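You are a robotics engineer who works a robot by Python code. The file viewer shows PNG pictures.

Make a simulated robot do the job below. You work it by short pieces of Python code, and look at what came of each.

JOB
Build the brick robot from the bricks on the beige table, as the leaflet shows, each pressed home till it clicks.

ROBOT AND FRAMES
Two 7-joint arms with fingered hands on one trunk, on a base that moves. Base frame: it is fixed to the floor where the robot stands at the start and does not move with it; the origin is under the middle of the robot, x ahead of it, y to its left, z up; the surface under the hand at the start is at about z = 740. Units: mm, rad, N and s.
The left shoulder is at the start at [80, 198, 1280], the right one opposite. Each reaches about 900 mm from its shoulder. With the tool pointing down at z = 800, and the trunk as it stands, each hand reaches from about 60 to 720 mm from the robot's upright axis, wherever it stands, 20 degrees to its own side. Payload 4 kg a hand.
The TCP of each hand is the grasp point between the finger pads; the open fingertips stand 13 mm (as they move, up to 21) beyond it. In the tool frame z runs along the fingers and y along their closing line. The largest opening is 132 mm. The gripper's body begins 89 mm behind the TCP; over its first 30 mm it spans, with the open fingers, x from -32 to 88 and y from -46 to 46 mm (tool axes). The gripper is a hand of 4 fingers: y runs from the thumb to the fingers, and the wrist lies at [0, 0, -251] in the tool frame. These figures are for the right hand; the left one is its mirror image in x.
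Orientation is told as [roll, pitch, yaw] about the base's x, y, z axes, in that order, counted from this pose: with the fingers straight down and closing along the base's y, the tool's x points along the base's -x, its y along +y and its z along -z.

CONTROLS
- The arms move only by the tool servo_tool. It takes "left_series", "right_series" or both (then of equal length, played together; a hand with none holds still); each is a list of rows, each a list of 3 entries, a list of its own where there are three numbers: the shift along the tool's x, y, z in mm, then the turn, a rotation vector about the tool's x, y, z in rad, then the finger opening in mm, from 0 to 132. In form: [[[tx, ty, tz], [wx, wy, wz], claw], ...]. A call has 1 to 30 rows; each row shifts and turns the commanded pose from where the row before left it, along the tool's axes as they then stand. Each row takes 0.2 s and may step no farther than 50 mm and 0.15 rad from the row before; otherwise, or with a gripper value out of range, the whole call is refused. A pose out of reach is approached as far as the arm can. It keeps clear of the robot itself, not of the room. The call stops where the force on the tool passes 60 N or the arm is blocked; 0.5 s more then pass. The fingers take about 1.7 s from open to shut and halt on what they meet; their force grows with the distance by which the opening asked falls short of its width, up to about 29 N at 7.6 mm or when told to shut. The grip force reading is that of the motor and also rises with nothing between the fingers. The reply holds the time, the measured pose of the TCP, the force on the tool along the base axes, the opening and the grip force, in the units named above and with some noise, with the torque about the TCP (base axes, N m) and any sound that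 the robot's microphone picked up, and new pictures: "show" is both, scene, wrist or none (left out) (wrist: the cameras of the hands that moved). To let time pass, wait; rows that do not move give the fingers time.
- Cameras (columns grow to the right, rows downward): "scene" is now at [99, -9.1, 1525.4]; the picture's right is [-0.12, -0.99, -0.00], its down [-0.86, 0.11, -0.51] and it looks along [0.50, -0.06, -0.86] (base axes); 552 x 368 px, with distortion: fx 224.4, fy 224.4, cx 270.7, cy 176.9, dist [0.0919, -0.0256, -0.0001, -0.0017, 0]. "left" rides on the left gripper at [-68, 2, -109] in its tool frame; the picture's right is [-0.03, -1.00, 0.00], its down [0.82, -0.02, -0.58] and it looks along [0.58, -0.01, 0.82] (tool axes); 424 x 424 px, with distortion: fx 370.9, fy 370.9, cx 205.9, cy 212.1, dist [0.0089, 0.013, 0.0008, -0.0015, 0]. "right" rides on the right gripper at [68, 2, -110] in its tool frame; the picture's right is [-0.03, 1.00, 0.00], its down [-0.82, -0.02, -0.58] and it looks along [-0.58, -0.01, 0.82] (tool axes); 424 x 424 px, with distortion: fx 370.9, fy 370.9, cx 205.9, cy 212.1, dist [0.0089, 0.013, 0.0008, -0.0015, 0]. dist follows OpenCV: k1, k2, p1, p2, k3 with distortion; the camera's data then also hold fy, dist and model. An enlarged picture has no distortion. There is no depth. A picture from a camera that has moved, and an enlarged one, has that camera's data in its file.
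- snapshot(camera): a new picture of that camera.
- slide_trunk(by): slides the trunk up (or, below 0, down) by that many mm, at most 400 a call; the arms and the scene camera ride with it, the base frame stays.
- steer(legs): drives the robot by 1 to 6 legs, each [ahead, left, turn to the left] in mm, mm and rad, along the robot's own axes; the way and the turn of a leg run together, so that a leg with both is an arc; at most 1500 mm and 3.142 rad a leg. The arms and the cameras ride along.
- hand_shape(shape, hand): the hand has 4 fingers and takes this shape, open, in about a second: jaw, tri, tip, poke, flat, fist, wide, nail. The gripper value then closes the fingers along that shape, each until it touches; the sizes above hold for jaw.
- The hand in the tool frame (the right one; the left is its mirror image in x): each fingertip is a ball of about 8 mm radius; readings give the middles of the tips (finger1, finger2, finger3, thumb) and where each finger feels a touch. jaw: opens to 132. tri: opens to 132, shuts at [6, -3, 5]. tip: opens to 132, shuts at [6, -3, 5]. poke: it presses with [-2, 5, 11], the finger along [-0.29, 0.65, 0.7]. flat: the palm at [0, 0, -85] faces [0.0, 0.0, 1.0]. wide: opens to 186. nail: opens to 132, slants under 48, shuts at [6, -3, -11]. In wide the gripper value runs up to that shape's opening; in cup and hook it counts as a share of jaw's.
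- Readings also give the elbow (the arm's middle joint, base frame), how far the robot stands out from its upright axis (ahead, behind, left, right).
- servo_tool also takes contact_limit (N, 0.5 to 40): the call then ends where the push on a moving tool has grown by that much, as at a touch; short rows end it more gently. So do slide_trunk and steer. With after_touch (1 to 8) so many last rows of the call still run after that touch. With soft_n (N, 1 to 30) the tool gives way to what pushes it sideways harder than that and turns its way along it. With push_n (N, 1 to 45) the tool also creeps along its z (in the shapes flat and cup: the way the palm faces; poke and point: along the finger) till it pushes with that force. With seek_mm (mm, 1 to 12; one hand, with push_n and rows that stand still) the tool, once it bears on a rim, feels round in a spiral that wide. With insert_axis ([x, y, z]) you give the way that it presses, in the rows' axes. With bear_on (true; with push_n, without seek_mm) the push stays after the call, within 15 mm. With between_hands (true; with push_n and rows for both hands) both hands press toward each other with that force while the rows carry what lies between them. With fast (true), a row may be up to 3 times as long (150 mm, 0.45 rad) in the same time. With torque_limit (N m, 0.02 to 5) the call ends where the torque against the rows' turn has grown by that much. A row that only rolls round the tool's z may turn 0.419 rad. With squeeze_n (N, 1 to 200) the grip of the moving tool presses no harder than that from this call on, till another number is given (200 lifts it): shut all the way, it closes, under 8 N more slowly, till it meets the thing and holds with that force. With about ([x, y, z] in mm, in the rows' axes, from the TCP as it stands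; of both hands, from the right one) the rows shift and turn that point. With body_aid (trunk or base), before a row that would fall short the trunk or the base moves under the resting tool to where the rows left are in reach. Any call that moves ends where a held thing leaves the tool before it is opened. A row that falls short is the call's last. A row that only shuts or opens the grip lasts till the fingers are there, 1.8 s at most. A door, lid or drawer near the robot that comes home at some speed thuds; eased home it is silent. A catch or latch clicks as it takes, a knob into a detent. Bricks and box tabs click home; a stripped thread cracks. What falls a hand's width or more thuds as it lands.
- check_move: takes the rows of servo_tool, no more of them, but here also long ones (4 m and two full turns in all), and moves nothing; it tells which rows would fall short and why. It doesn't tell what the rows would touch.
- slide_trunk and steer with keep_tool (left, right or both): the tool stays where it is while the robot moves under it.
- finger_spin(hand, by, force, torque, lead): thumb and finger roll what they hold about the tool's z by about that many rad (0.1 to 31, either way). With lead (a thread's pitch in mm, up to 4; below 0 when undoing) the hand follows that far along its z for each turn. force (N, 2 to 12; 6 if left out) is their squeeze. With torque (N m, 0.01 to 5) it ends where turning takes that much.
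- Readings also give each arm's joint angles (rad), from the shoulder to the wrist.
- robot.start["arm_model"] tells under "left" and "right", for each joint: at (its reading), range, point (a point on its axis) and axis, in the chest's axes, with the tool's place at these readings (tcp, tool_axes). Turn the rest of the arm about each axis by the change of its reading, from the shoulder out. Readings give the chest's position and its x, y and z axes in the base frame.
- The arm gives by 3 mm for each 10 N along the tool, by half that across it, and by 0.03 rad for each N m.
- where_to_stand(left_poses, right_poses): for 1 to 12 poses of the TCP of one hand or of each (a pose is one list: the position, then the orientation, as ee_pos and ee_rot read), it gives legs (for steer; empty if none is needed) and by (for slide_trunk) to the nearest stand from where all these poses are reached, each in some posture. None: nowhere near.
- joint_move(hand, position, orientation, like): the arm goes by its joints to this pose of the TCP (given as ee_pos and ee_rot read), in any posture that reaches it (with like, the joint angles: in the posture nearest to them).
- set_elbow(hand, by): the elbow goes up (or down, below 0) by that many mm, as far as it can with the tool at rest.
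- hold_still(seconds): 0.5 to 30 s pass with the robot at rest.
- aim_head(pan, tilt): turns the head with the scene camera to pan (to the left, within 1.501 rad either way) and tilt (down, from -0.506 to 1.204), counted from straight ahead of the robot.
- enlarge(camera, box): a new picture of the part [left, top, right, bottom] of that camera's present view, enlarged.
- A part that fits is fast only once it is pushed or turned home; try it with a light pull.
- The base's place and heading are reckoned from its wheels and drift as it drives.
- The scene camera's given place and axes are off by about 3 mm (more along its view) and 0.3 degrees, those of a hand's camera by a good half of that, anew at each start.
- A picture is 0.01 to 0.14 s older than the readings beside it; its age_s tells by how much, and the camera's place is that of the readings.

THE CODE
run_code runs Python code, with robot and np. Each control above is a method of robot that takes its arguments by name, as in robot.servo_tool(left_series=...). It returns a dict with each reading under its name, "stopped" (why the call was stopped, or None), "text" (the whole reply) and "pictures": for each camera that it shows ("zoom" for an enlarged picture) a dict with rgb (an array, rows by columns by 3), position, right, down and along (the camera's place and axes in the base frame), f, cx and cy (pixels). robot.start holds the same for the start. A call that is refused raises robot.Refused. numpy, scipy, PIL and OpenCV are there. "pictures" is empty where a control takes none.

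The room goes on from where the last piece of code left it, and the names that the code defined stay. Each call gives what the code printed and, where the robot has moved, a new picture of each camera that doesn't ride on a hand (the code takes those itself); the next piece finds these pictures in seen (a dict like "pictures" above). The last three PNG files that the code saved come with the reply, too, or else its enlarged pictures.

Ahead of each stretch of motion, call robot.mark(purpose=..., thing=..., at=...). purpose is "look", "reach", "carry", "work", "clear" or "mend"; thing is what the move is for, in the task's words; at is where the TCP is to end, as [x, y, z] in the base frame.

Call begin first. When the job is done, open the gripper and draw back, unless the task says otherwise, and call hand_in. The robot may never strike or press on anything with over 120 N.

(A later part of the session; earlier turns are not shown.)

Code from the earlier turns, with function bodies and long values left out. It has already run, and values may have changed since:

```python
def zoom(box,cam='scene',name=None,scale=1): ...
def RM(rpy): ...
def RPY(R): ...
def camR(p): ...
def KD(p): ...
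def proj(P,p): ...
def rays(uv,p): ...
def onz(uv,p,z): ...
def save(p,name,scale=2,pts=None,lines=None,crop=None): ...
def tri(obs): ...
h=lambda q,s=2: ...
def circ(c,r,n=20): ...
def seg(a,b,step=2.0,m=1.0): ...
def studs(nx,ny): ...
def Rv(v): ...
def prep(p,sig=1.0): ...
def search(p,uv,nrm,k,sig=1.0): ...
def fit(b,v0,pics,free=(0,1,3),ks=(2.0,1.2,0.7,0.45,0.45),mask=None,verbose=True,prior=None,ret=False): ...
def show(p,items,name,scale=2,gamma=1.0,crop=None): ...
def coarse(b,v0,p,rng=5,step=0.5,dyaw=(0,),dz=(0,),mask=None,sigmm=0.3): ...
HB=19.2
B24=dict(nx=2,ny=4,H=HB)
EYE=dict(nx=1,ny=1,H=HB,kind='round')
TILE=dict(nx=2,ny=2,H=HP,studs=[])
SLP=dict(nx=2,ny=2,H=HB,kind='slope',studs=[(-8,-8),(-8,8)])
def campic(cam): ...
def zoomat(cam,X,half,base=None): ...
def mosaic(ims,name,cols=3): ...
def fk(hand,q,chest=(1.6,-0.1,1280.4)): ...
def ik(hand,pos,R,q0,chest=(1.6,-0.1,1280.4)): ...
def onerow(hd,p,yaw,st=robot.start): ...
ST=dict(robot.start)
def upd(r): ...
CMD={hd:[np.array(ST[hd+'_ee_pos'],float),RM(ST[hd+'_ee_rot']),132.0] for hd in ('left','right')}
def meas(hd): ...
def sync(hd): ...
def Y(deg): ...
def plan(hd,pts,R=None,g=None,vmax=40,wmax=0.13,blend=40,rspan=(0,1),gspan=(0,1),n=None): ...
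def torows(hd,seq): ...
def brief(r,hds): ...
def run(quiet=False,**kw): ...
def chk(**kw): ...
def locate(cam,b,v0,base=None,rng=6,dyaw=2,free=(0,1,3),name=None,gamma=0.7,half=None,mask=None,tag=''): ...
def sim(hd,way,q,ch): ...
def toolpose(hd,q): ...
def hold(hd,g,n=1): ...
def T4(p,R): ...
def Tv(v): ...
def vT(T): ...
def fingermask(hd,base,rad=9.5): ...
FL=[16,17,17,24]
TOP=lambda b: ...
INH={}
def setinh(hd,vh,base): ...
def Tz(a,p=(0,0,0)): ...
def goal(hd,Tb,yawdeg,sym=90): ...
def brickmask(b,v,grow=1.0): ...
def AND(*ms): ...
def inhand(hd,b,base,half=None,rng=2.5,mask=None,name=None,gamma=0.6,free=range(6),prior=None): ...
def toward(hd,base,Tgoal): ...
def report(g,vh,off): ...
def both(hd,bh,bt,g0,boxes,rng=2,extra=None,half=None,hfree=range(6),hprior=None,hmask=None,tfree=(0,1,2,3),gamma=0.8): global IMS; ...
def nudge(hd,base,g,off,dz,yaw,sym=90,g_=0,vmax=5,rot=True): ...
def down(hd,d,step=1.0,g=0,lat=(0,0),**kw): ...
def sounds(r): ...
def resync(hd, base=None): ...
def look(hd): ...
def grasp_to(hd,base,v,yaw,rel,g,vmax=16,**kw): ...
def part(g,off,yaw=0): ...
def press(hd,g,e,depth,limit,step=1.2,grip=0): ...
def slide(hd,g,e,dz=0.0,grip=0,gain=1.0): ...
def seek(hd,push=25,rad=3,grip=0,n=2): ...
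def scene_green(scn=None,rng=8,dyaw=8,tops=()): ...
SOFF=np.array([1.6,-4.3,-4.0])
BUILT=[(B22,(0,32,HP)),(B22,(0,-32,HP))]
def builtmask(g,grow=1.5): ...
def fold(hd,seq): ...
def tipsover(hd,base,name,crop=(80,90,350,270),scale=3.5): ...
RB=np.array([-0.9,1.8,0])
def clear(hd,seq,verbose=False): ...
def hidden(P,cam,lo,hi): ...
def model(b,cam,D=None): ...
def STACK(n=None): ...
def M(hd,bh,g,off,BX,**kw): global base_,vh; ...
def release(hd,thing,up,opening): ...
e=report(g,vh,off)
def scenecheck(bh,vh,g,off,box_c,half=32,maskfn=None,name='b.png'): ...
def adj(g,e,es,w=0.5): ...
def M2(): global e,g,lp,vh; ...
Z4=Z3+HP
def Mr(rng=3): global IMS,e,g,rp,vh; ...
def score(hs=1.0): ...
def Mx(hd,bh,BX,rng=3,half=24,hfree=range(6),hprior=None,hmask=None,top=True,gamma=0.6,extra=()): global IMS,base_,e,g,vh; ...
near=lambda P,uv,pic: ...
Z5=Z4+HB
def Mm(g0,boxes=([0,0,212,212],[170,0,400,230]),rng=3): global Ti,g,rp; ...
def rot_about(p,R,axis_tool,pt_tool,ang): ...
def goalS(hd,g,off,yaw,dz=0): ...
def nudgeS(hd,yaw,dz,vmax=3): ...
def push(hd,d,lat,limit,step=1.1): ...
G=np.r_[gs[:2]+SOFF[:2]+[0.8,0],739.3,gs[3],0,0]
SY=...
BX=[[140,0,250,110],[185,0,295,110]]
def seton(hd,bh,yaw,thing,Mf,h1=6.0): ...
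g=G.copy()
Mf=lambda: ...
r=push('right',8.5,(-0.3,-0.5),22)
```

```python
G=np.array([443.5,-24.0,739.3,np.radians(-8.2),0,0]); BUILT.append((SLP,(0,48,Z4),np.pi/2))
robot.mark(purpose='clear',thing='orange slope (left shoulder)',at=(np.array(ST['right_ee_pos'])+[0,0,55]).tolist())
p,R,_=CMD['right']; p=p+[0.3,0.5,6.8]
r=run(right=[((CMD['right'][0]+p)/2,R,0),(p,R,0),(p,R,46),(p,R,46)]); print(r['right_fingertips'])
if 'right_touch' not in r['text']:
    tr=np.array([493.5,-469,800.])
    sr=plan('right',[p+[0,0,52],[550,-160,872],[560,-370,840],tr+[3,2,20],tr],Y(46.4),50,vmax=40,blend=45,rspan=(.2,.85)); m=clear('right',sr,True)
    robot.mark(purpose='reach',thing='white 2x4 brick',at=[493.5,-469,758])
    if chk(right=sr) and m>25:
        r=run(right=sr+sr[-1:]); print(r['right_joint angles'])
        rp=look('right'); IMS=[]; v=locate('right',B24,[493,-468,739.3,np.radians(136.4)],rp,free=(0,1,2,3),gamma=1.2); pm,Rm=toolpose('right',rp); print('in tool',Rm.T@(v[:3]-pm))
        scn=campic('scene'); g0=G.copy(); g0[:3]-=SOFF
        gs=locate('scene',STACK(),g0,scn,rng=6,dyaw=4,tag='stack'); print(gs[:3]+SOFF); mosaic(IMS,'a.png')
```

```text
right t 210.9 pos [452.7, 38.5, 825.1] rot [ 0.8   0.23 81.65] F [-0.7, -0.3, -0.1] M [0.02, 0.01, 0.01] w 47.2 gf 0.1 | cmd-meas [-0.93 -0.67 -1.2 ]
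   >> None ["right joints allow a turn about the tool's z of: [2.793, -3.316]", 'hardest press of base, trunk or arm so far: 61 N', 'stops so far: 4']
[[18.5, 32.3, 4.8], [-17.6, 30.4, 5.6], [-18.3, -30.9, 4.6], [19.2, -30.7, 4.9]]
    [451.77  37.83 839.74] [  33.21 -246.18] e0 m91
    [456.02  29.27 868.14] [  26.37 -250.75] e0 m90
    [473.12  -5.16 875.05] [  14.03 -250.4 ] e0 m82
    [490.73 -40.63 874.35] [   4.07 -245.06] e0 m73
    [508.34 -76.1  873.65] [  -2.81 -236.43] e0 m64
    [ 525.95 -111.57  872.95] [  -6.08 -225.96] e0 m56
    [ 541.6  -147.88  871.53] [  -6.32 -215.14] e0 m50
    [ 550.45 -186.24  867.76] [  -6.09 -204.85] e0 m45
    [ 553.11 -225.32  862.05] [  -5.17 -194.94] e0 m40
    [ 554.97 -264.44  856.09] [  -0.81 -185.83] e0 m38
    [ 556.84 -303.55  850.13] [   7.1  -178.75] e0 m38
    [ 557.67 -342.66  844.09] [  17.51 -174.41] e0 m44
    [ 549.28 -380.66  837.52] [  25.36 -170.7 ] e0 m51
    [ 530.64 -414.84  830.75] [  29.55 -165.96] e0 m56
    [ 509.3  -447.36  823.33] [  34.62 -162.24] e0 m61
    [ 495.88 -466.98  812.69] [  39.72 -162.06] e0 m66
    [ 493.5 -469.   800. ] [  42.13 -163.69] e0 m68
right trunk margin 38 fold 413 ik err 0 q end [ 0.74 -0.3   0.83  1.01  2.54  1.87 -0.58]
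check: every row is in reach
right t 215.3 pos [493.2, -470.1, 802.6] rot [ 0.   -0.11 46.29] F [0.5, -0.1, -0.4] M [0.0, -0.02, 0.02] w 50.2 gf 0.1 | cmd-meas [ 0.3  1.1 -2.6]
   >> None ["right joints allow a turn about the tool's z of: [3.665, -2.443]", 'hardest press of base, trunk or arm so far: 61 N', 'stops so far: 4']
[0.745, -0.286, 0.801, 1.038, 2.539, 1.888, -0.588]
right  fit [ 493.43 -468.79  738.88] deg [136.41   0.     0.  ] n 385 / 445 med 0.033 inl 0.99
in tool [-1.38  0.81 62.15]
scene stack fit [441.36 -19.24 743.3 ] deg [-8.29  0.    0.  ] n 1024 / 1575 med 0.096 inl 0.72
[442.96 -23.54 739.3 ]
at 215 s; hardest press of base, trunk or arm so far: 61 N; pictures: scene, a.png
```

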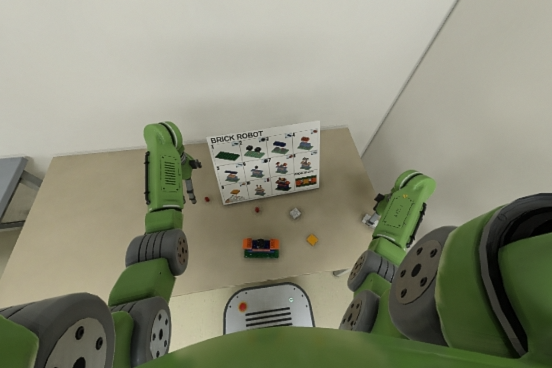

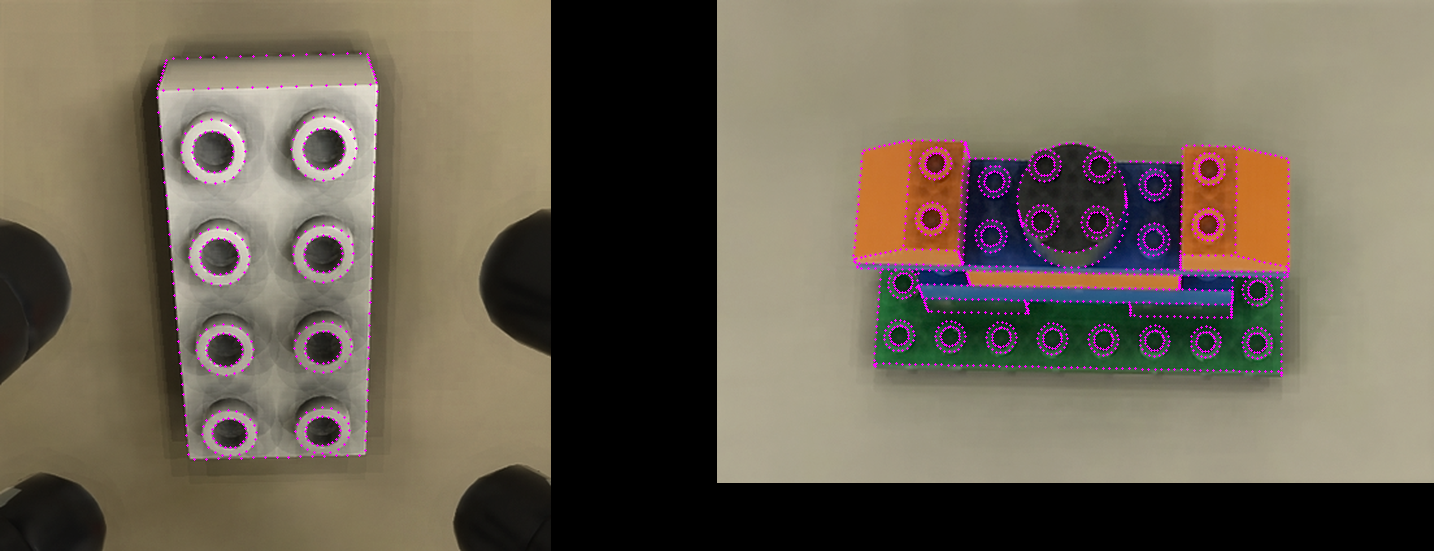

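```python
G=np.r_[gs[:2]+[1.2,-3.6],739.5,gs[3],0,0]
r=grasp_to('right',rp,v,np.degrees(v[3])-90,RB+[0,0,19.3],46)
r=run(right=hold('right',0,1)); print(r['right_fingertips'])
rp=look('right'); pm,Rm=toolpose('right',rp); INH['right']=T4(RB+[0,0,18],(np.linalg.inv(T4(pm,Rm))@Tv(v))[:3,:3]); IMS=[]; vh=inhand('right',TOP(B24),rp,half=40,gamma=1.2)
off=(0,0,Z5)
T=goal('right',Tv(G)@Tz(0,off),85,180); print(T[:3,3],np.degrees(RPY(T[:3,:3])))
hov=T[:3,3]+[0,0,11]; p0=CMD['right'][0]
seq=plan('right',[p0+[8,0,55],[565,-370,845],[550,-170,880],hov+[10,-8,24],hov],T[:3,:3],0,vmax=40,blend=45,rspan=(.15,.85)); m=clear('right',seq)
robot.mark(purpose='carry',thing='white 2x4 brick',at=T[:3,3].tolist())
if chk(right=seq) and abs(r['right_gripper_width']-29)<3 and r['right_gripper_force']>20 and m>25:
    r=run(right=seq+seq[-1:]*3); print(r['right_fingertips'],r['right_joint angles'])
    rp=look('right'); save(rp,'b.png',2)
```

```text
right t 216.5 pos [492.6, -468.2, 758.5] rot [ 0.   -0.11 46.29] F [-0.8, 0.2, -0.7] M [-0.01, 0.02, 0.03] w 45.5 gf 0.1 | cmd-meas [ 1.94 -1.12 -1.35]
   >> None ["right joints allow a turn about the tool's z of: [3.491, -2.443]", 'hardest press of base, trunk or arm so far: 61 N', 'stops so far: 4']
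right t 218.0 pos [492.6, -468.2, 758.7] rot [ 0.   -0.11 46.29] F [-0.6, 0.0, -0.6] M [-0.03, -0.01, 0.02] w 25.4 gf 29.4 | cmd-meas [ 1.94 -1.12 -1.55]
   >> None ['right_touch: [[18.2, 17.9, 4.7], [-17.8, 16.1, 5.1], [-19.1, -15.4, 4.3], [18.8, -13.6, 5.7]]', "right joints allow a turn about the tool's z of: [3.491, -2.443]", 'hardest press of base, trunk or arm so far: 61 N', 'stops so far: 4']
[[18.7, 21.8, 5.2], [-18.2, 20.9, 5.6], [-18.1, -20.0, 4.4], [19.3, -17.6, 4.7]]
held fit [ 493.4  -466.7   740.68] deg [134.01  -0.31   0.47] n 727 / 812 med 0.028 inl 0.99
   in tool [-1.16  2.68 17.45]
[445.25 -24.24 846.53] [ 0.47  0.19 83.96]
right trunk margin 40 fold 394 ik err 0 q end [-0.71 -0.6   0.92  1.4   2.4   2.15  0.06]
check: every row is in reach
at 218 s; hardest press of base, trunk or arm so far: 61 N; pictures: scene, 720_zoom.png, 721_zoom.png
```

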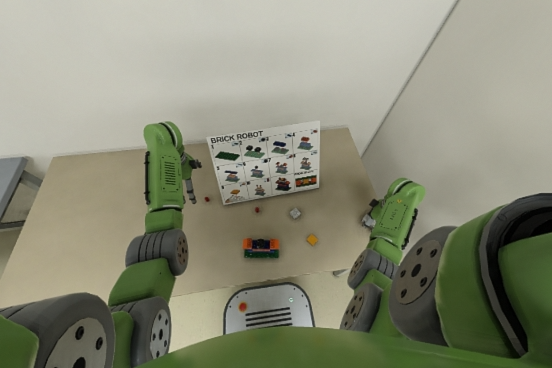

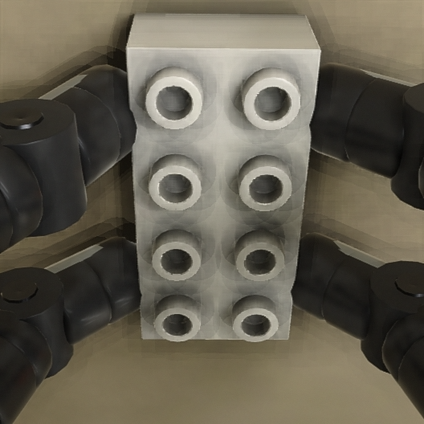

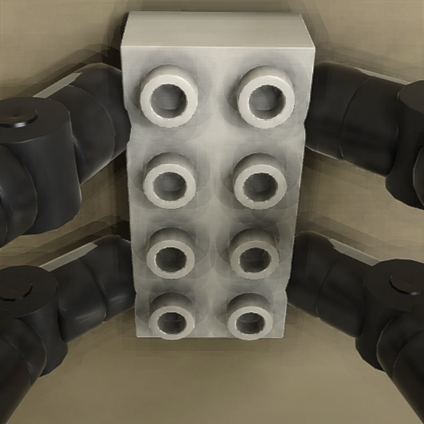

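```python
r=run(right=seq+seq[-1:]*3); print(r['right_fingertips'],r['right_joint angles'])
rp=look('right'); save(rp,'b.png',2)
BX=[[135,0,245,110],[185,0,295,110]]
g=G.copy()
Mf=lambda:Mx('right',B24,BX,rng=4,half=40,gamma=1.2)
if not r['stopped']: Mf()
```

```text
right t 222.7 pos [445.1, -22.4, 859.9] rot [ 0.63  0.23 83.77] F [-0.4, 0.0, 0.3] M [0.03, 0.01, -0.01] w 25.5 gf 28.8 | cmd-meas [ 0.15 -1.84 -2.37]
   >> None ['right_touch: [[19.0, 18.7, 4.6], [-18.1, 15.5, 4.4], [-20.2, -15.3, 3.9], [18.9, -13.6, 4.4]]', "right joints allow a turn about the tool's z of: [2.967, -3.142]", 'hardest press of base, trunk or arm so far: 61 N', 'stops so far: 4']
[[18.7, 21.8, 5.2], [-18.2, 20.9, 5.6], [-18.1, -20.0, 4.4], [19.3, -17.6, 4.7]] [-0.71, -0.592, 0.913, 1.415, 2.391, 2.168, 0.061]
held fit [442.86 -20.51 841.13] deg [171.69  -0.13  -0.16] n 661 / 812 med 0.039 inl 0.99
   in tool [-1.58  2.62 17.61]
stack fit [441.59 -22.27 739.38] deg [-8.27 -0.27  0.2 ] n 342 / 2324 med 0.056 inl 0.94
ERR xyz yaw roll pitch [ 0.65  1.45 12.16 -0.04 -0.4   0.04]
at 223 s; hardest press of base, trunk or arm so far: 61 N; pictures: scene, b.png, a.png
```

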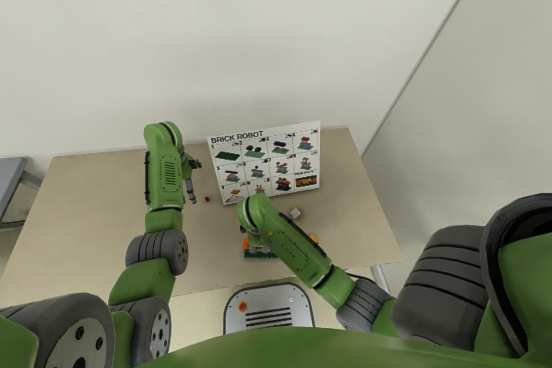

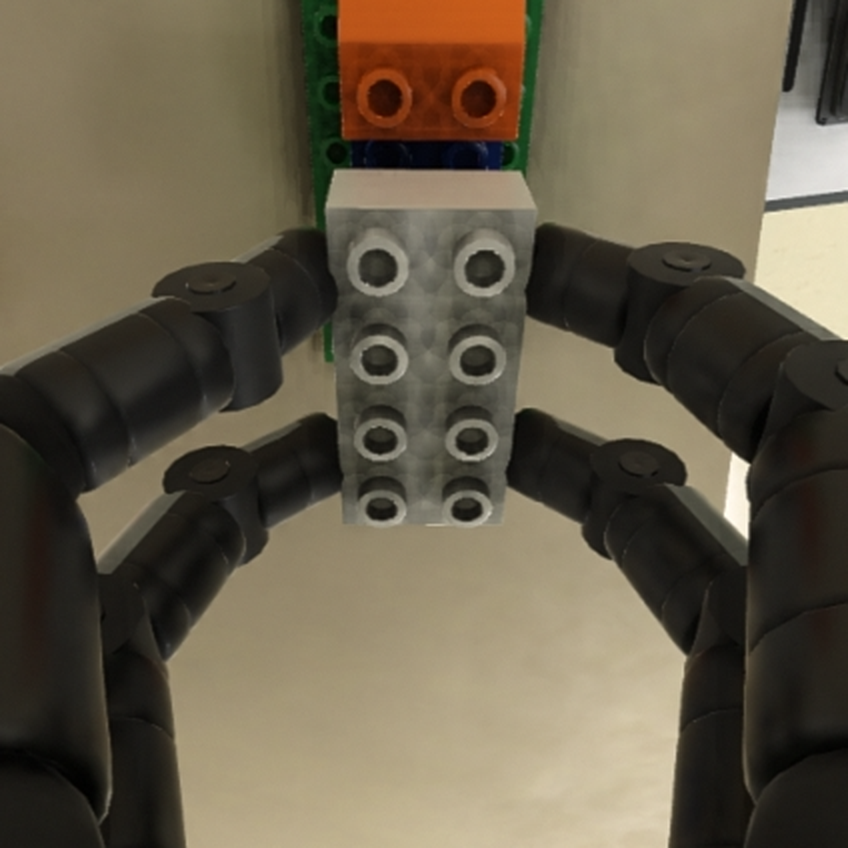

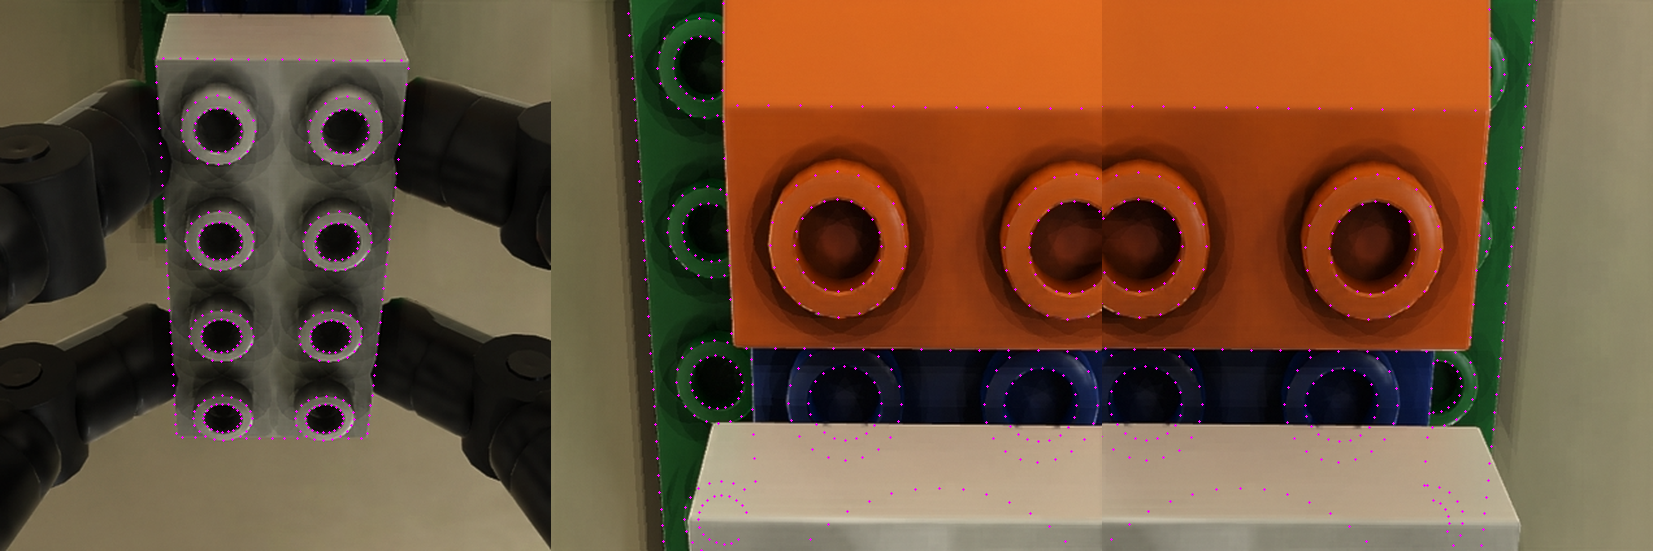

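```python
seton('right',B24,np.pi,'white 2x4 brick',Mf)
if np.hypot(*e[:2])<0.55 and e[2]<3.55:
    r=push('right',9,(-0.5,-0.5),25); Mf()
```

```text
held fit [442.85 -20.54 841.18] deg [171.69  -0.1   -0.15] n 655 / 812 med 0.039 inl 0.99
   in tool [-1.55  2.62 17.56]
stack fit [441.6  -22.25 739.37] deg [-8.29 -0.26  0.2 ] n 341 / 2324 med 0.058 inl 0.94
ERR xyz yaw roll pitch [ 0.64  1.41 12.22 -0.02 -0.36  0.05]
right t 223.6 pos [444.1, -24.2, 853.3] rot [ 0.74  0.23 83.77] F [-0.2, -0.1, 0.1] M [-0.01, -0.01, -0.03] w 25.5 gf 28.4 | cmd-meas [ 0.3  -1.37 -1.98]
   >> None ['right_touch: [[19.1, 18.0, 5.0], [-18.6, 16.4, 5.4], [-19.7, -15.0, 4.6], [19.2, -14.9, 5.0]]', "right joints allow a turn about the tool's z of: [2.967, -3.142]", 'hardest press of base, trunk or arm so far: 61 N', 'stops so far: 4']
held fit [441.94 -23.02 834.4 ] deg [171.73  -0.06  -0.09] n 656 / 812 med 0.042 inl 0.98
   in tool [-1.51  2.6  17.52]
stack fit [441.61 -23.12 738.97] deg [-8.12 -0.3   0.08] n 263 / 2248 med 0.058 inl 0.94
ERR xyz yaw roll pitch [ 0.17 -0.35  5.83 -0.14 -0.36 -0.01]
right t 225.0 pos [445.1, -23.4, 851.3] rot [ 0.63  0.11 83.77] F [-3.0, -0.4, 8.6] M [-0.04, 0.07, -0.06] w 25.5 gf 29.1 | cmd-meas [-0.78 -1.94 -5.01]
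   >> None ['right_touch: [[18.4, 18.1, 5.3], [-17.5, 16.2, 4.0], [-18.6, -15.3, 3.9], [18.9, -14.9, 4.5]]', "right joints allow a turn about the tool's z of: [2.967, -3.142]", 'hardest press of base, trunk or arm so far: 61 N', 'stops so far: 4']
held fit [442.77 -23.15 832.86] deg [171.58   0.1   -0.15] n 674 / 812 med 0.037 inl 0.98
   in tool [-1.48  2.72 17.17]
stack fit [441.69 -22.93 739.35] deg [-8.21 -0.28  0.21] n 244 / 2200 med 0.055 inl 0.94
ERR xyz yaw roll pitch [ 0.75 -0.52  3.91 -0.2  -0.18  0.06]
at 225 s; hardest press of base, trunk or arm so far: 61 N; pictures: scene, a.png
```

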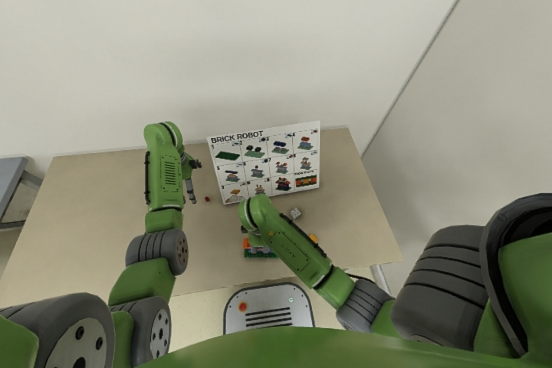

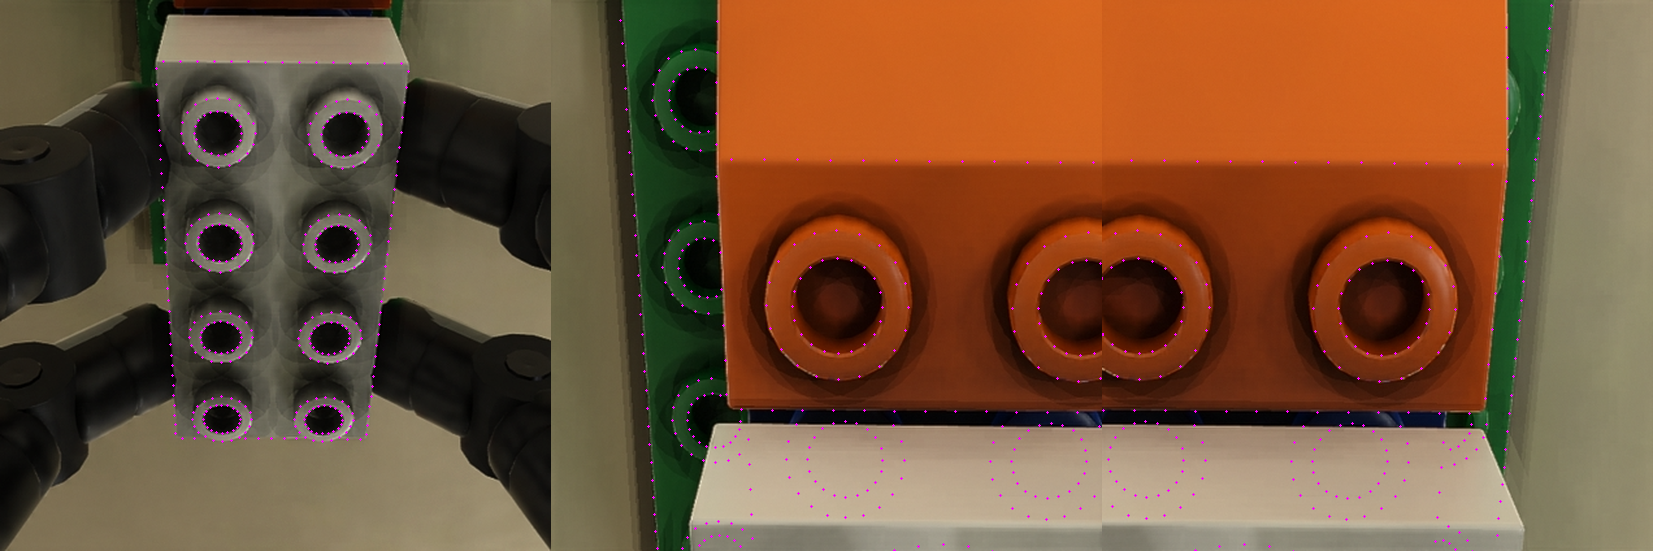

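```python
p,R,_=CMD['right']; lat=-(Rv(g)@np.r_[e[:2],0])+[-0.35,0,0]
r=run(right=[(p+lat*0.4+[0,0,1.6],R,0),(p+lat+[0,0,1.8],R,0),(p+lat+[0,0,0.8],R,0)]); Mf()
if np.hypot(*e[:2])<0.55 and e[2]<3.55:
    r=push('right',9.5,(-0.5,-0.5),25); Mf()
```

```text
right t 225.7 pos [444.7, -23.5, 851.5] rot [ 0.63  0.11 83.77] F [0.1, 0.0, 4.4] M [-0.01, -0.02, -0.03] w 25.5 gf 29.1 | cmd-meas [-1.4  -1.22 -4.41]
   >> None ['right_touch: [[19.4, 17.4, 5.0], [-18.3, 15.9, 3.9], [-19.0, -15.3, 3.8], [17.7, -14.3, 5.4]]', "right joints allow a turn about the tool's z of: [2.967, -3.142]", 'hardest press of base, trunk or arm so far: 61 N', 'stops so far: 4']
held fit [442.69 -23.1  832.82] deg [171.91  -0.1   -0.01] n 654 / 812 med 0.043 inl 0.99
   in tool [-1.71  2.56 17.37]
stack fit [441.83 -22.87 739.25] deg [-8.24 -0.27  0.17] n 242 / 2214 med 0.058 inl 0.96
ERR xyz yaw roll pitch [ 0.61 -0.55  3.97  0.15 -0.37  0.16]
at 226 s; hardest press of base, trunk or arm so far: 61 N; pictures: scene, a.png
```

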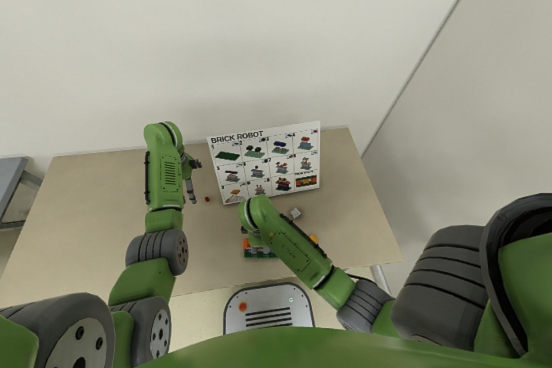

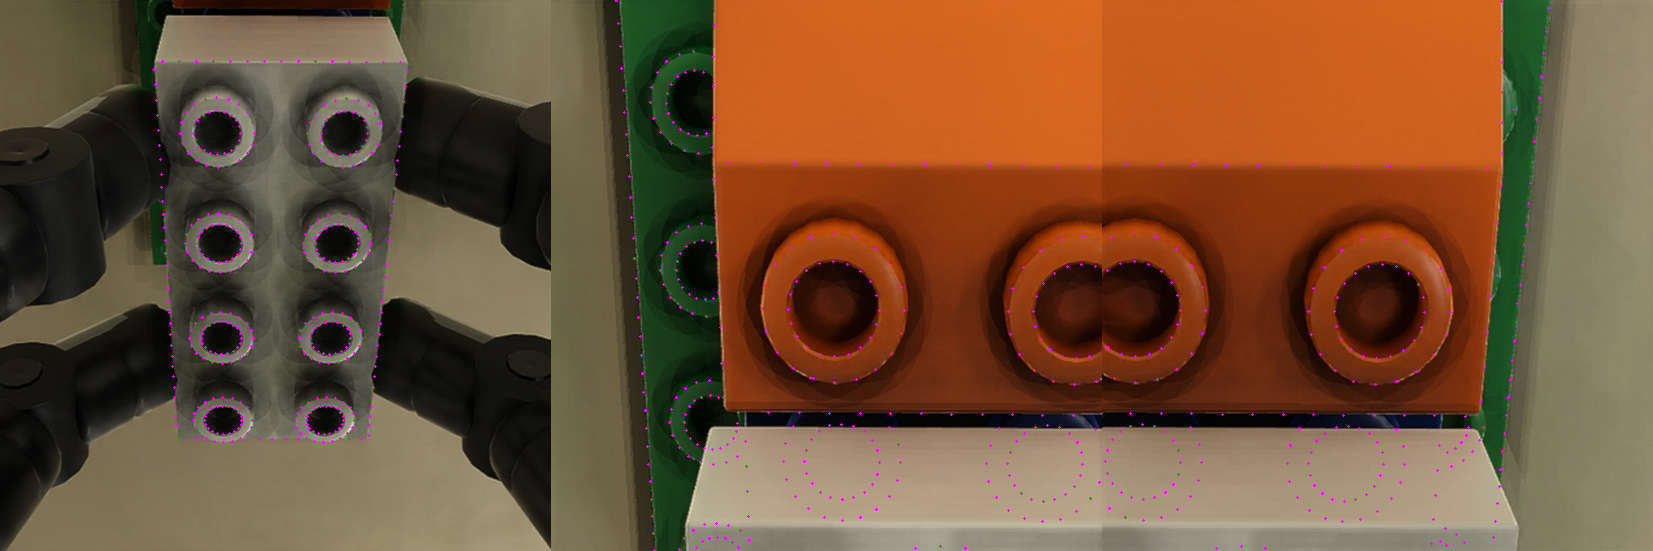

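```python
p,R,_=CMD['right']; lat=-(Rv(g)@np.r_[e[:2],0])
r=run(right=[(p+lat*0.3+[0,0,1.6],R,0),(p+lat+[0,0,2.2],R,0)]); Mf()
if np.hypot(*e[:2])<0.7:
    r=down('right',3.2,step=1.1,lat=-(Rv(g)@np.r_[e[:2],0])[:2]*0.7+[-0.15,0],contact_limit=10); Mf()
    if np.hypot(*e[:2])<0.55 and e[2]<3.55:
        r=push('right',9.5,(-0.5,-0.5),25); Mf()
```

```text
right t 226.4 pos [442.4, -24.2, 851.3] rot [ 0.74  0.23 83.77] F [-0.8, 0.2, -0.3] M [0.0, -0.01, 0.02] w 25.5 gf 29.0 | cmd-meas [ 0.38  0.11 -2.01]
   >> None ['right_touch: [[18.4, 17.1, 4.8], [-17.2, 16.0, 5.1], [-18.3, -15.3, 3.9], [18.6, -13.8, 5.0]]', "right joints allow a turn about the tool's z of: [2.967, -3.142]", 'hardest press of base, trunk or arm so far: 61 N', 'stops so far: 4']
held fit [440.88 -21.87 832.69] deg [171.86  -0.24  -0.19] n 659 / 812 med 0.043 inl 0.97
   in tool [-1.71  2.59 17.52]
stack fit [440.35 -22.18 739.72] deg [-7.95 -0.14  0.17] n 241 / 2218 med 0.056 inl 0.94
ERR xyz yaw roll pitch [ 0.2   0.15  3.37 -0.19 -0.38 -0.01]
right t 227.3 pos [443.7, -22.9, 850.3] rot [ 0.63  0.11 83.77] F [-0.6, -1.4, 5.3] M [-0.06, 0.03, 0.0] w 25.5 gf 28.9 | cmd-meas [-1.23 -1.27 -4.21]
   >> None ['right_touch: [[18.7, 17.7, 5.3], [-18.2, 16.1, 3.3], [-19.0, -14.7, 4.3], [18.6, -14.3, 4.8]]', "right joints allow a turn about the tool's z of: [2.967, -3.316]", 'hardest press of base, trunk or arm so far: 61 N', 'stops so far: 4']
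held fit [441.17 -22.84 833.5 ] deg [171.85   0.05  -0.06] n 655 / 812 med 0.039 inl 0.99
   in tool [-1.66  2.61 17.29]
stack fit [440.62 -23.64 741.01] deg [-7.89 -0.37  0.1 ] n 245 / 2216 med 0.048 inl 0.94
ERR xyz yaw roll pitch [ 0.27  0.28  2.89 -0.26 -0.32  0.04]
right t 229.3 pos [443.7, -23.3, 846.1] rot [ 0.46 -0.17 83.71] F [-3.1, -0.9, 18.6] M [-0.05, 0.11, 0.01] w 25.8 gf 28.5 | cmd-meas [-1.73 -1.37 -9.51]
   >> None ['right_touch: [[19.4, 18.1, 4.4], [-17.6, 16.7, 3.9], [-19.8, -15.0, 3.4], [17.7, -14.9, 3.3]]', "right joints allow a turn about the tool's z of: [2.967, -3.316]", 'heard: click', 'hardest press of base, trunk or arm so far: 61 N', 'stops so far: 4']
held fit [440.32 -22.3  829.45] deg [171.89   0.04  -0.38] n 670 / 812 med 0.039 inl 0.98
   in tool [-1.54  2.81 16.58]
stack fit [439.67 -22.85 739.88] deg [-7.99 -0.36  0.26] n 237 / 2172 med 0.060 inl 0.96
ERR xyz yaw roll pitch [ 0.16  0.08 -0.03 -0.12 -0.32 -0.12]
at 229 s; hardest press of base, trunk or arm so far: 61 N; pictures: scene, a.png
```

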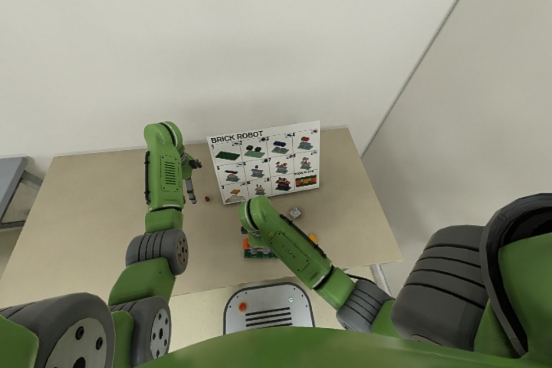

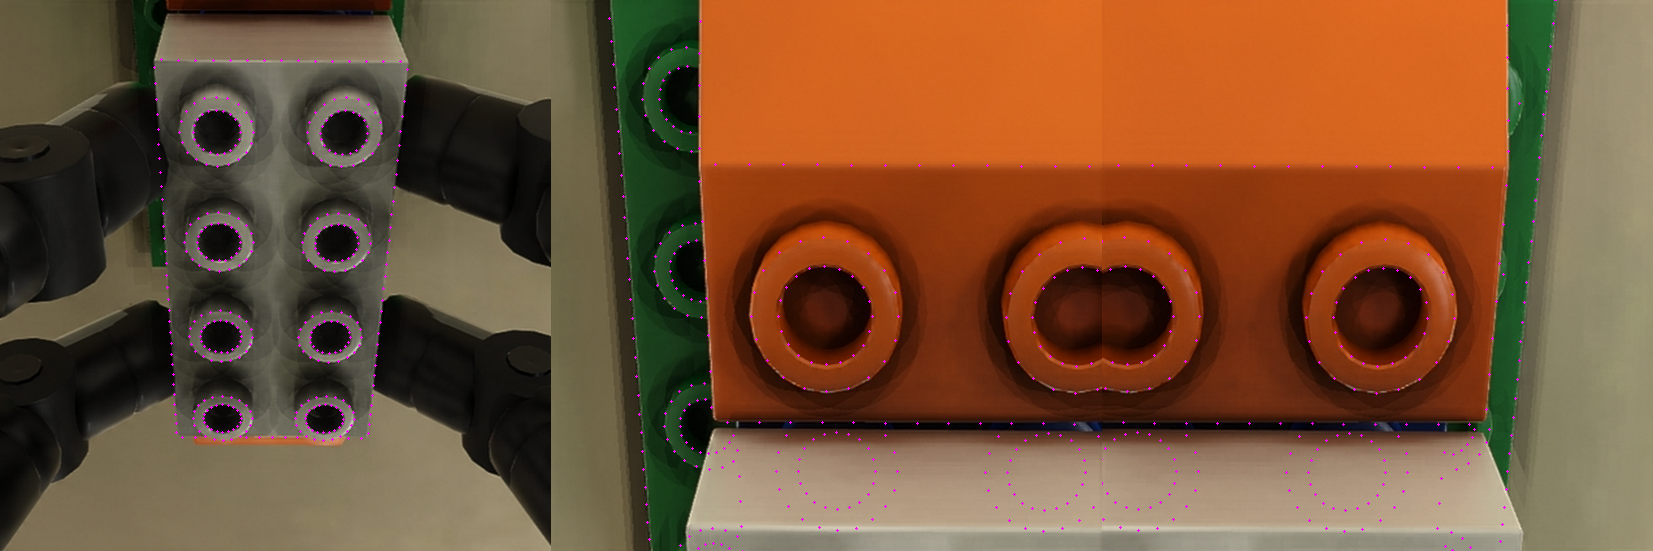

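```python
import inspect
BUILT.append((B24,(0,0,Z5))); Z6=Z5+HB
robot.mark(purpose='clear',thing='white 2x4 head',at=[443.5,-23.5,895])
p,R,_=CMD['right']
q=p+[0.5,0.5,6.8]
r=run(right=[(p+[0.25,0.25,3.4],R,0),(q,R,0),(q,R,46),(q+[0,0,1],R,46)])
print(r.get('right_touch'),r['right_fingertips'],r['right_contact_force'])
save(look('right'),'a.png',scale=2)
```

```text
right t 231.2 pos [443.4, -23.8, 845.7] rot [ 0.69  0.06 83.77] F [0.2, 1.0, -0.6] M [0.02, 0.01, 0.03] w 45.6 gf 0.0 | cmd-meas [-0.93 -0.37 -1.31]
   >> None ["right joints allow a turn about the tool's z of: [2.967, -3.316]", 'hardest press of base, trunk or arm so far: 61 N', 'stops so far: 4']
None [[18.3, 30.9, 4.3], [-18.0, 30.7, 5.1], [-17.6, -31.2, 5.7], [19.0, -31.5, 5.0]] [0.2, 1.0, -0.6]
at 231 s; hardest press of base, trunk or arm so far: 61 N; pictures: scene, a.png
```

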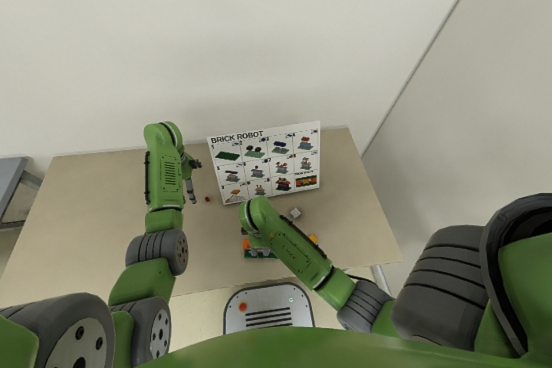

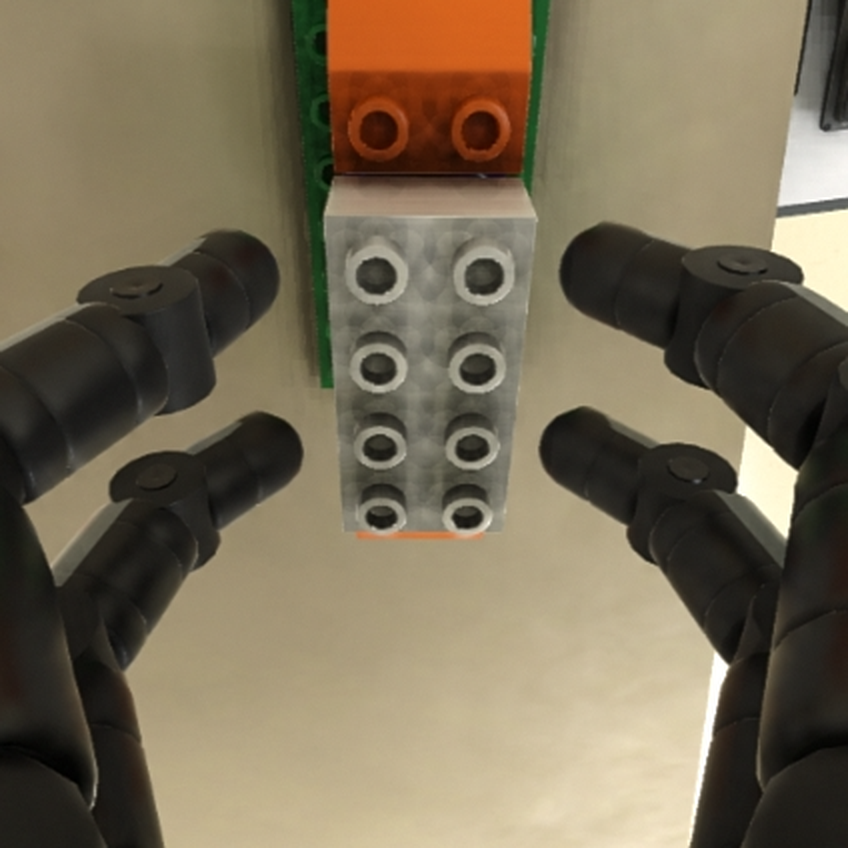

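```python
base_=look('right'); IMS=[]
mk=fingermask('right',base_)
zs=[zoom([130,60,294,224],cam='right'),zoom([130,140,294,304],cam='right')]
g=fit(STACK(),np.r_[g[:4],0,0],zs,free=(0,1,2,3),ks=(1.5,1.2,.9,.7,.5),mask=mk)
for z in zs: IMS.append(show(z,[(STACK(),g)],None,scale=1.3))
mosaic(IMS,'a.png'); G=g.copy(); print(G)
tl=np.array([454,-221,739.3])
p0=CMD['right'][0]
for yw in (38.1,128.1):
    Rg=Y(yw); pg=tl-Rg@np.array([18,0,0])+[0,0,-1.8]
    ph=pg+[0,0,60]
    seq=plan('right',[p0+[0,0,45],[ph[0]+10,-120,p0[2]+45],ph+[0,0,30],ph],Rg,132,rspan=(.25,1))
    print(yw,pg,len(seq)); clear('right',seq); chk(right=seq)
    clear('right',seq+[(pg+[0,0,z],Rg,43) for z in (45,30,15,0)],verbose=False)
```

```text
fit [439.83 -22.62 739.79] deg [-8.25  0.    0.  ] n 627 / 1762 med 0.053 inl 0.93
[439.83 -22.62 739.79  -0.14   0.     0.  ]
38.1 [ 468.16 -209.89  737.5 ] 11
right trunk margin 28 fold 370 ik err 0 q end [-0.03 -0.67  0.74  1.49  2.53  1.9   0.32]
check: every row is in reach
right trunk margin 28 fold 370 ik err 0 q end [-0.03 -0.56  0.6   1.36  2.63  1.68  0.42]
128.1 [ 442.89 -206.84  737.5 ] 10
right trunk margin 18 fold 355 ik err 0 q end [-0.04 -0.85  0.91  1.43  2.58  1.8  -1.19]
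check: every row is in reach
right trunk margin 18 fold 355 ik err 0 q end [-0.04 -0.72  0.77  1.29  2.66  1.6  -1.1 ]
at 231 s; hardest press of base, trunk or arm so far: 61 N; pictures: scene, a.png
```

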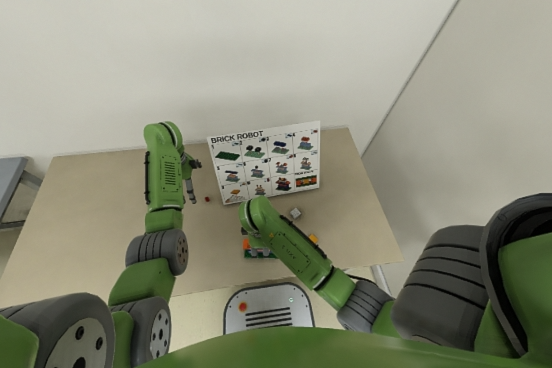

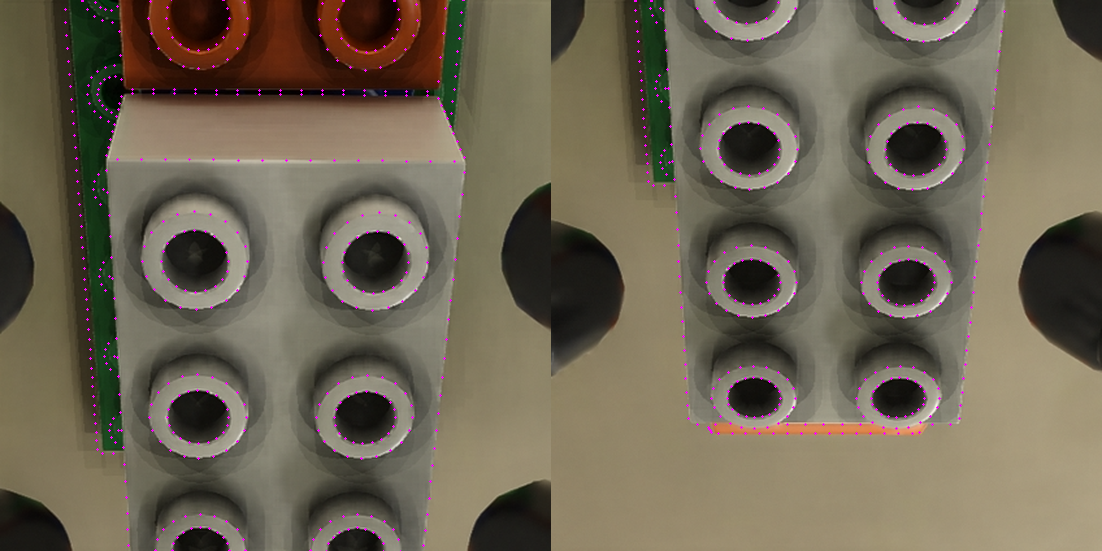

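```python
Rg=Y(38.1); pg=tl-Rg@np.array([18,0,0])+[0,0,-1.8]; ph=pg+[0,0,60]
seq=plan('right',[p0+[0,0,45],[ph[0]+20,-120,p0[2]+45],ph+[8,0,30],ph],Rg,132,rspan=(.25,1),gspan=(.1,.9))
clear('right',seq+[(pg+[0,0,z],Rg,43) for z in (45,30,15,0)],verbose=True)
print(ST['right_joint angles'],ST['right_elbow'],ST['chest position'])
```

```text
[442.47 -24.17 856.27] [   6.42 -258.85] e0 m82
    [444.3  -28.   879.02] [   1.52 -261.22] e0 m80
    [455.98 -52.5  889.06] [  -8.68 -257.21] e0 m72
    [468.76 -79.3  889.39] [ -15.9 -248.8] e0 m63
    [ 479.72 -106.69  887.03] [ -21.22 -238.98] e0 m55
    [ 484.55 -134.28  877.63] [ -25.3  -229.15] e0 m47
    [ 482.89 -159.52  862.18] [ -28.3 -220.1] e0 m40
    [ 479.61 -183.74  845.32] [ -29.84 -210.67] e0 m34
    [ 475.3  -204.98  825.19] [ -29.15 -201.9 ] e0 m29
    [ 470.72 -209.89  807.07] [ -27.22 -199.84] e0 m29
    [ 468.16 -209.89  797.5 ] [ -26.03 -199.85] e0 m30
    [ 468.16 -209.89  782.5 ] [ -22.63 -199.76] e0 m32
    [ 468.16 -209.89  767.5 ] [ -19.01 -199.66] e0 m34
    [ 468.16 -209.89  752.5 ] [ -15.15 -199.56] e0 m37
    [ 468.16 -209.89  737.5 ] [ -11.   -199.45] e0 m39
right trunk margin 29 fold 376 ik err 0 q end [-0.03 -0.56  0.6   1.36  2.63  1.68  0.42]
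[-0.71, -0.581, 0.869, 1.414, 2.421, 2.117, 0.091] [211.6, -223.9, 1092.9] [141.8, -19.6, 1384.4]
at 231 s; hardest press of base, trunk or arm so far: 61 N; pictures: none, as the robot has not moved
```

```python
ph=pg+[0,0,55]
seq=plan('right',[p0+[0,0,45],[505,-110,p0[2]+42],ph+[26,2,22],ph],Rg,132,rspan=(.2,.9),gspan=(.12,.95),vmax=36)
m=clear('right',seq,verbose=True)
if m>28 and chk(right=seq):
    robot.mark(purpose='reach',thing='yellow 2x2 tile',at=pg.tolist())
    r=run(right=seq)
    if not r['stopped']:
        r=upd(robot.hand_shape(shape='nail',hand='right')); CMD['right'][2]=132
        print(r['right_fingertips'],r['right_elbow'],r['right_joint angles'])
        b=look('right'); IMS=[]
        vt=locate('right',TILE,[454,-221,739.3,np.radians(38.1)],base=b,rng=8,dyaw=3,half=30)
        mosaic(IMS+[show(b,[(TILE,vt)],None,scale=1.3)],'a.png')
```

```text
[442.47 -24.17 856.83] [   6.33 -258.93] e0 m82
    [445.66 -28.55 880.23] [   1.27 -260.85] e0 m80
    [462.96 -52.29 888.27] [  -6.7  -254.23] e0 m72
    [481.26 -77.41 887.53] [ -10.8 -244.3] e0 m64
    [ 496.13 -104.1   882.79] [ -13.22 -234.18] e0 m57
    [ 501.85 -131.56  869.92] [ -15.62 -225.28] e0 m50
    [ 499.81 -156.85  851.99] [ -18.04 -217.54] e0 m45
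    [ 496.93 -181.75  833.59] [ -19.01 -209.24] e0 m40
    [ 489.48 -203.89  813.35] [ -19.68 -201.64] e0 m35
    [ 476.06 -209.29  799.18] [ -22.87 -199.91] e0 m32
    [ 468.16 -209.89  792.5 ] [ -24.82 -199.81] e0 m31
right trunk margin 31 fold 384 ik err 0 q end [-0.03 -0.66  0.73  1.48  2.54  1.88  0.33]
check: every row is in reach
right t 233.9 pos [469.3, -208.7, 793.6] rot [-0.11 -0.06 38.22] F [-0.4, -0.2, -0.6] M [0.0, 0.05, -0.01] w 128.5 gf 0.1 | cmd-meas [-1.14 -1.19 -1.1 ]
   >> None ["right joints allow a turn about the tool's z of: [2.618, -3.491]", 'hardest press of base, trunk or arm so far: 61 N', 'stops so far: 4']
[[18.2, 74.2, 6.1], [-17.8, 73.7, 4.9], [-18.0, -74.3, 4.3], [19.1, -73.8, 5.0]] [164.1, -220.5, 1088.9] [-0.037, -0.663, 0.74, 1.473, 2.541, 1.876, 0.342]
right  fit [ 453.15 -220.26  739.3 ] deg [37.9  0.   0. ] n 74 / 81 med 0.048 inl 0.95
at 235 s; hardest press of base, trunk or arm so far: 61 N; pictures: scene, a.png
```

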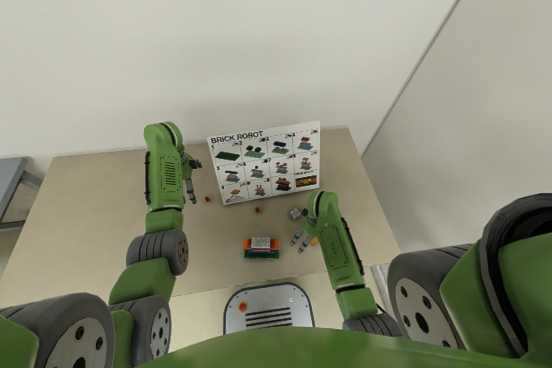

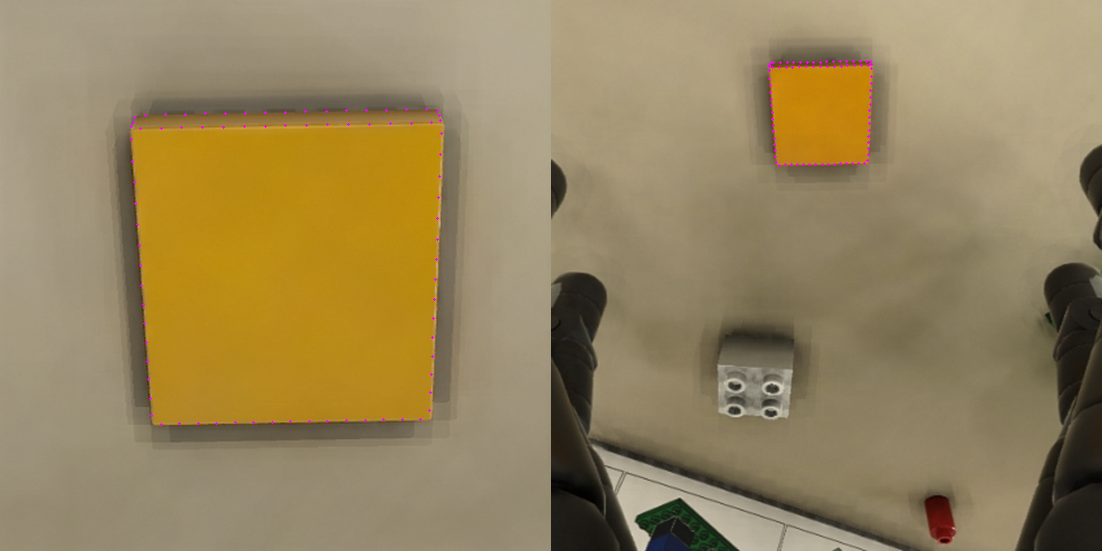

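```python
FL[:]=[24,4,20,20]
vr1=locate('right',EYE,[600,-21,739.3],base=b,rng=8,half=24)
Rg=Y(np.degrees(vt[3])); Tg=T4(vt[:3]-Rg@np.array([18,0,5.5]),Rg); p,R=toward('right',b,Tg)
pc=CMD['right'][0]; pm=p+[0,0,21]
seq=[(pc+(pm-pc)*u,R,132+(43-132)*min(1,u*1.2)) for u in (.1,.24,.4,.56,.72,.87,1)]+[(p+[0,0,z],R,43) for z in (15,8,3,0,0)]
robot.mark(purpose='reach',thing='yellow 2x2 tile',at=(p-[0,0,7]).tolist())
r=run(right=seq); print(r['right_fingertips'])
b=look('right'); IMS=[]
vt=locate('right',TILE,vt,base=b,rng=3,dyaw=2,half=30,mask=fingermask('right',b))
print('in tool',(np.linalg.inv(T4(*toolpose('right',b)))@Tv(vt))[:3,3])
mosaic(IMS+[show(b,[(TILE,vt)],None,scale=1.3)],'a.png')
```

```text
right  fit [602.08 -18.22 739.3 ] deg [0. 0. 0.] n 87 / 118 med 0.063 inl 0.91
right t 237.3 pos [466.4, -209.5, 744.8] rot [ 0.06  0.11 37.64] F [-0.3, -1.0, -0.4] M [0.03, 0.03, 0.01] w 40.9 gf 0.1 | cmd-meas [ 0.14  0.34 -1.49]
   >> None ["right joints allow a turn about the tool's z of: [2.618, -3.491]", 'hardest press of base, trunk or arm so far: 61 N', 'stops so far: 4']
[[17.9, 29.8, -11.5], [-18.2, 29.0, -10.4], [-17.2, -29.3, -12.3], [18.5, -29.4, -11.2]]
right  fit [ 455.13 -221.2   739.3 ] deg [37.84  0.    0.  ] n 77 / 81 med 0.043 inl 1.00
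in tool [16.41  0.27  4.48]
at 237 s; hardest press of base, trunk or arm so far: 61 N; pictures: scene, a.png
```

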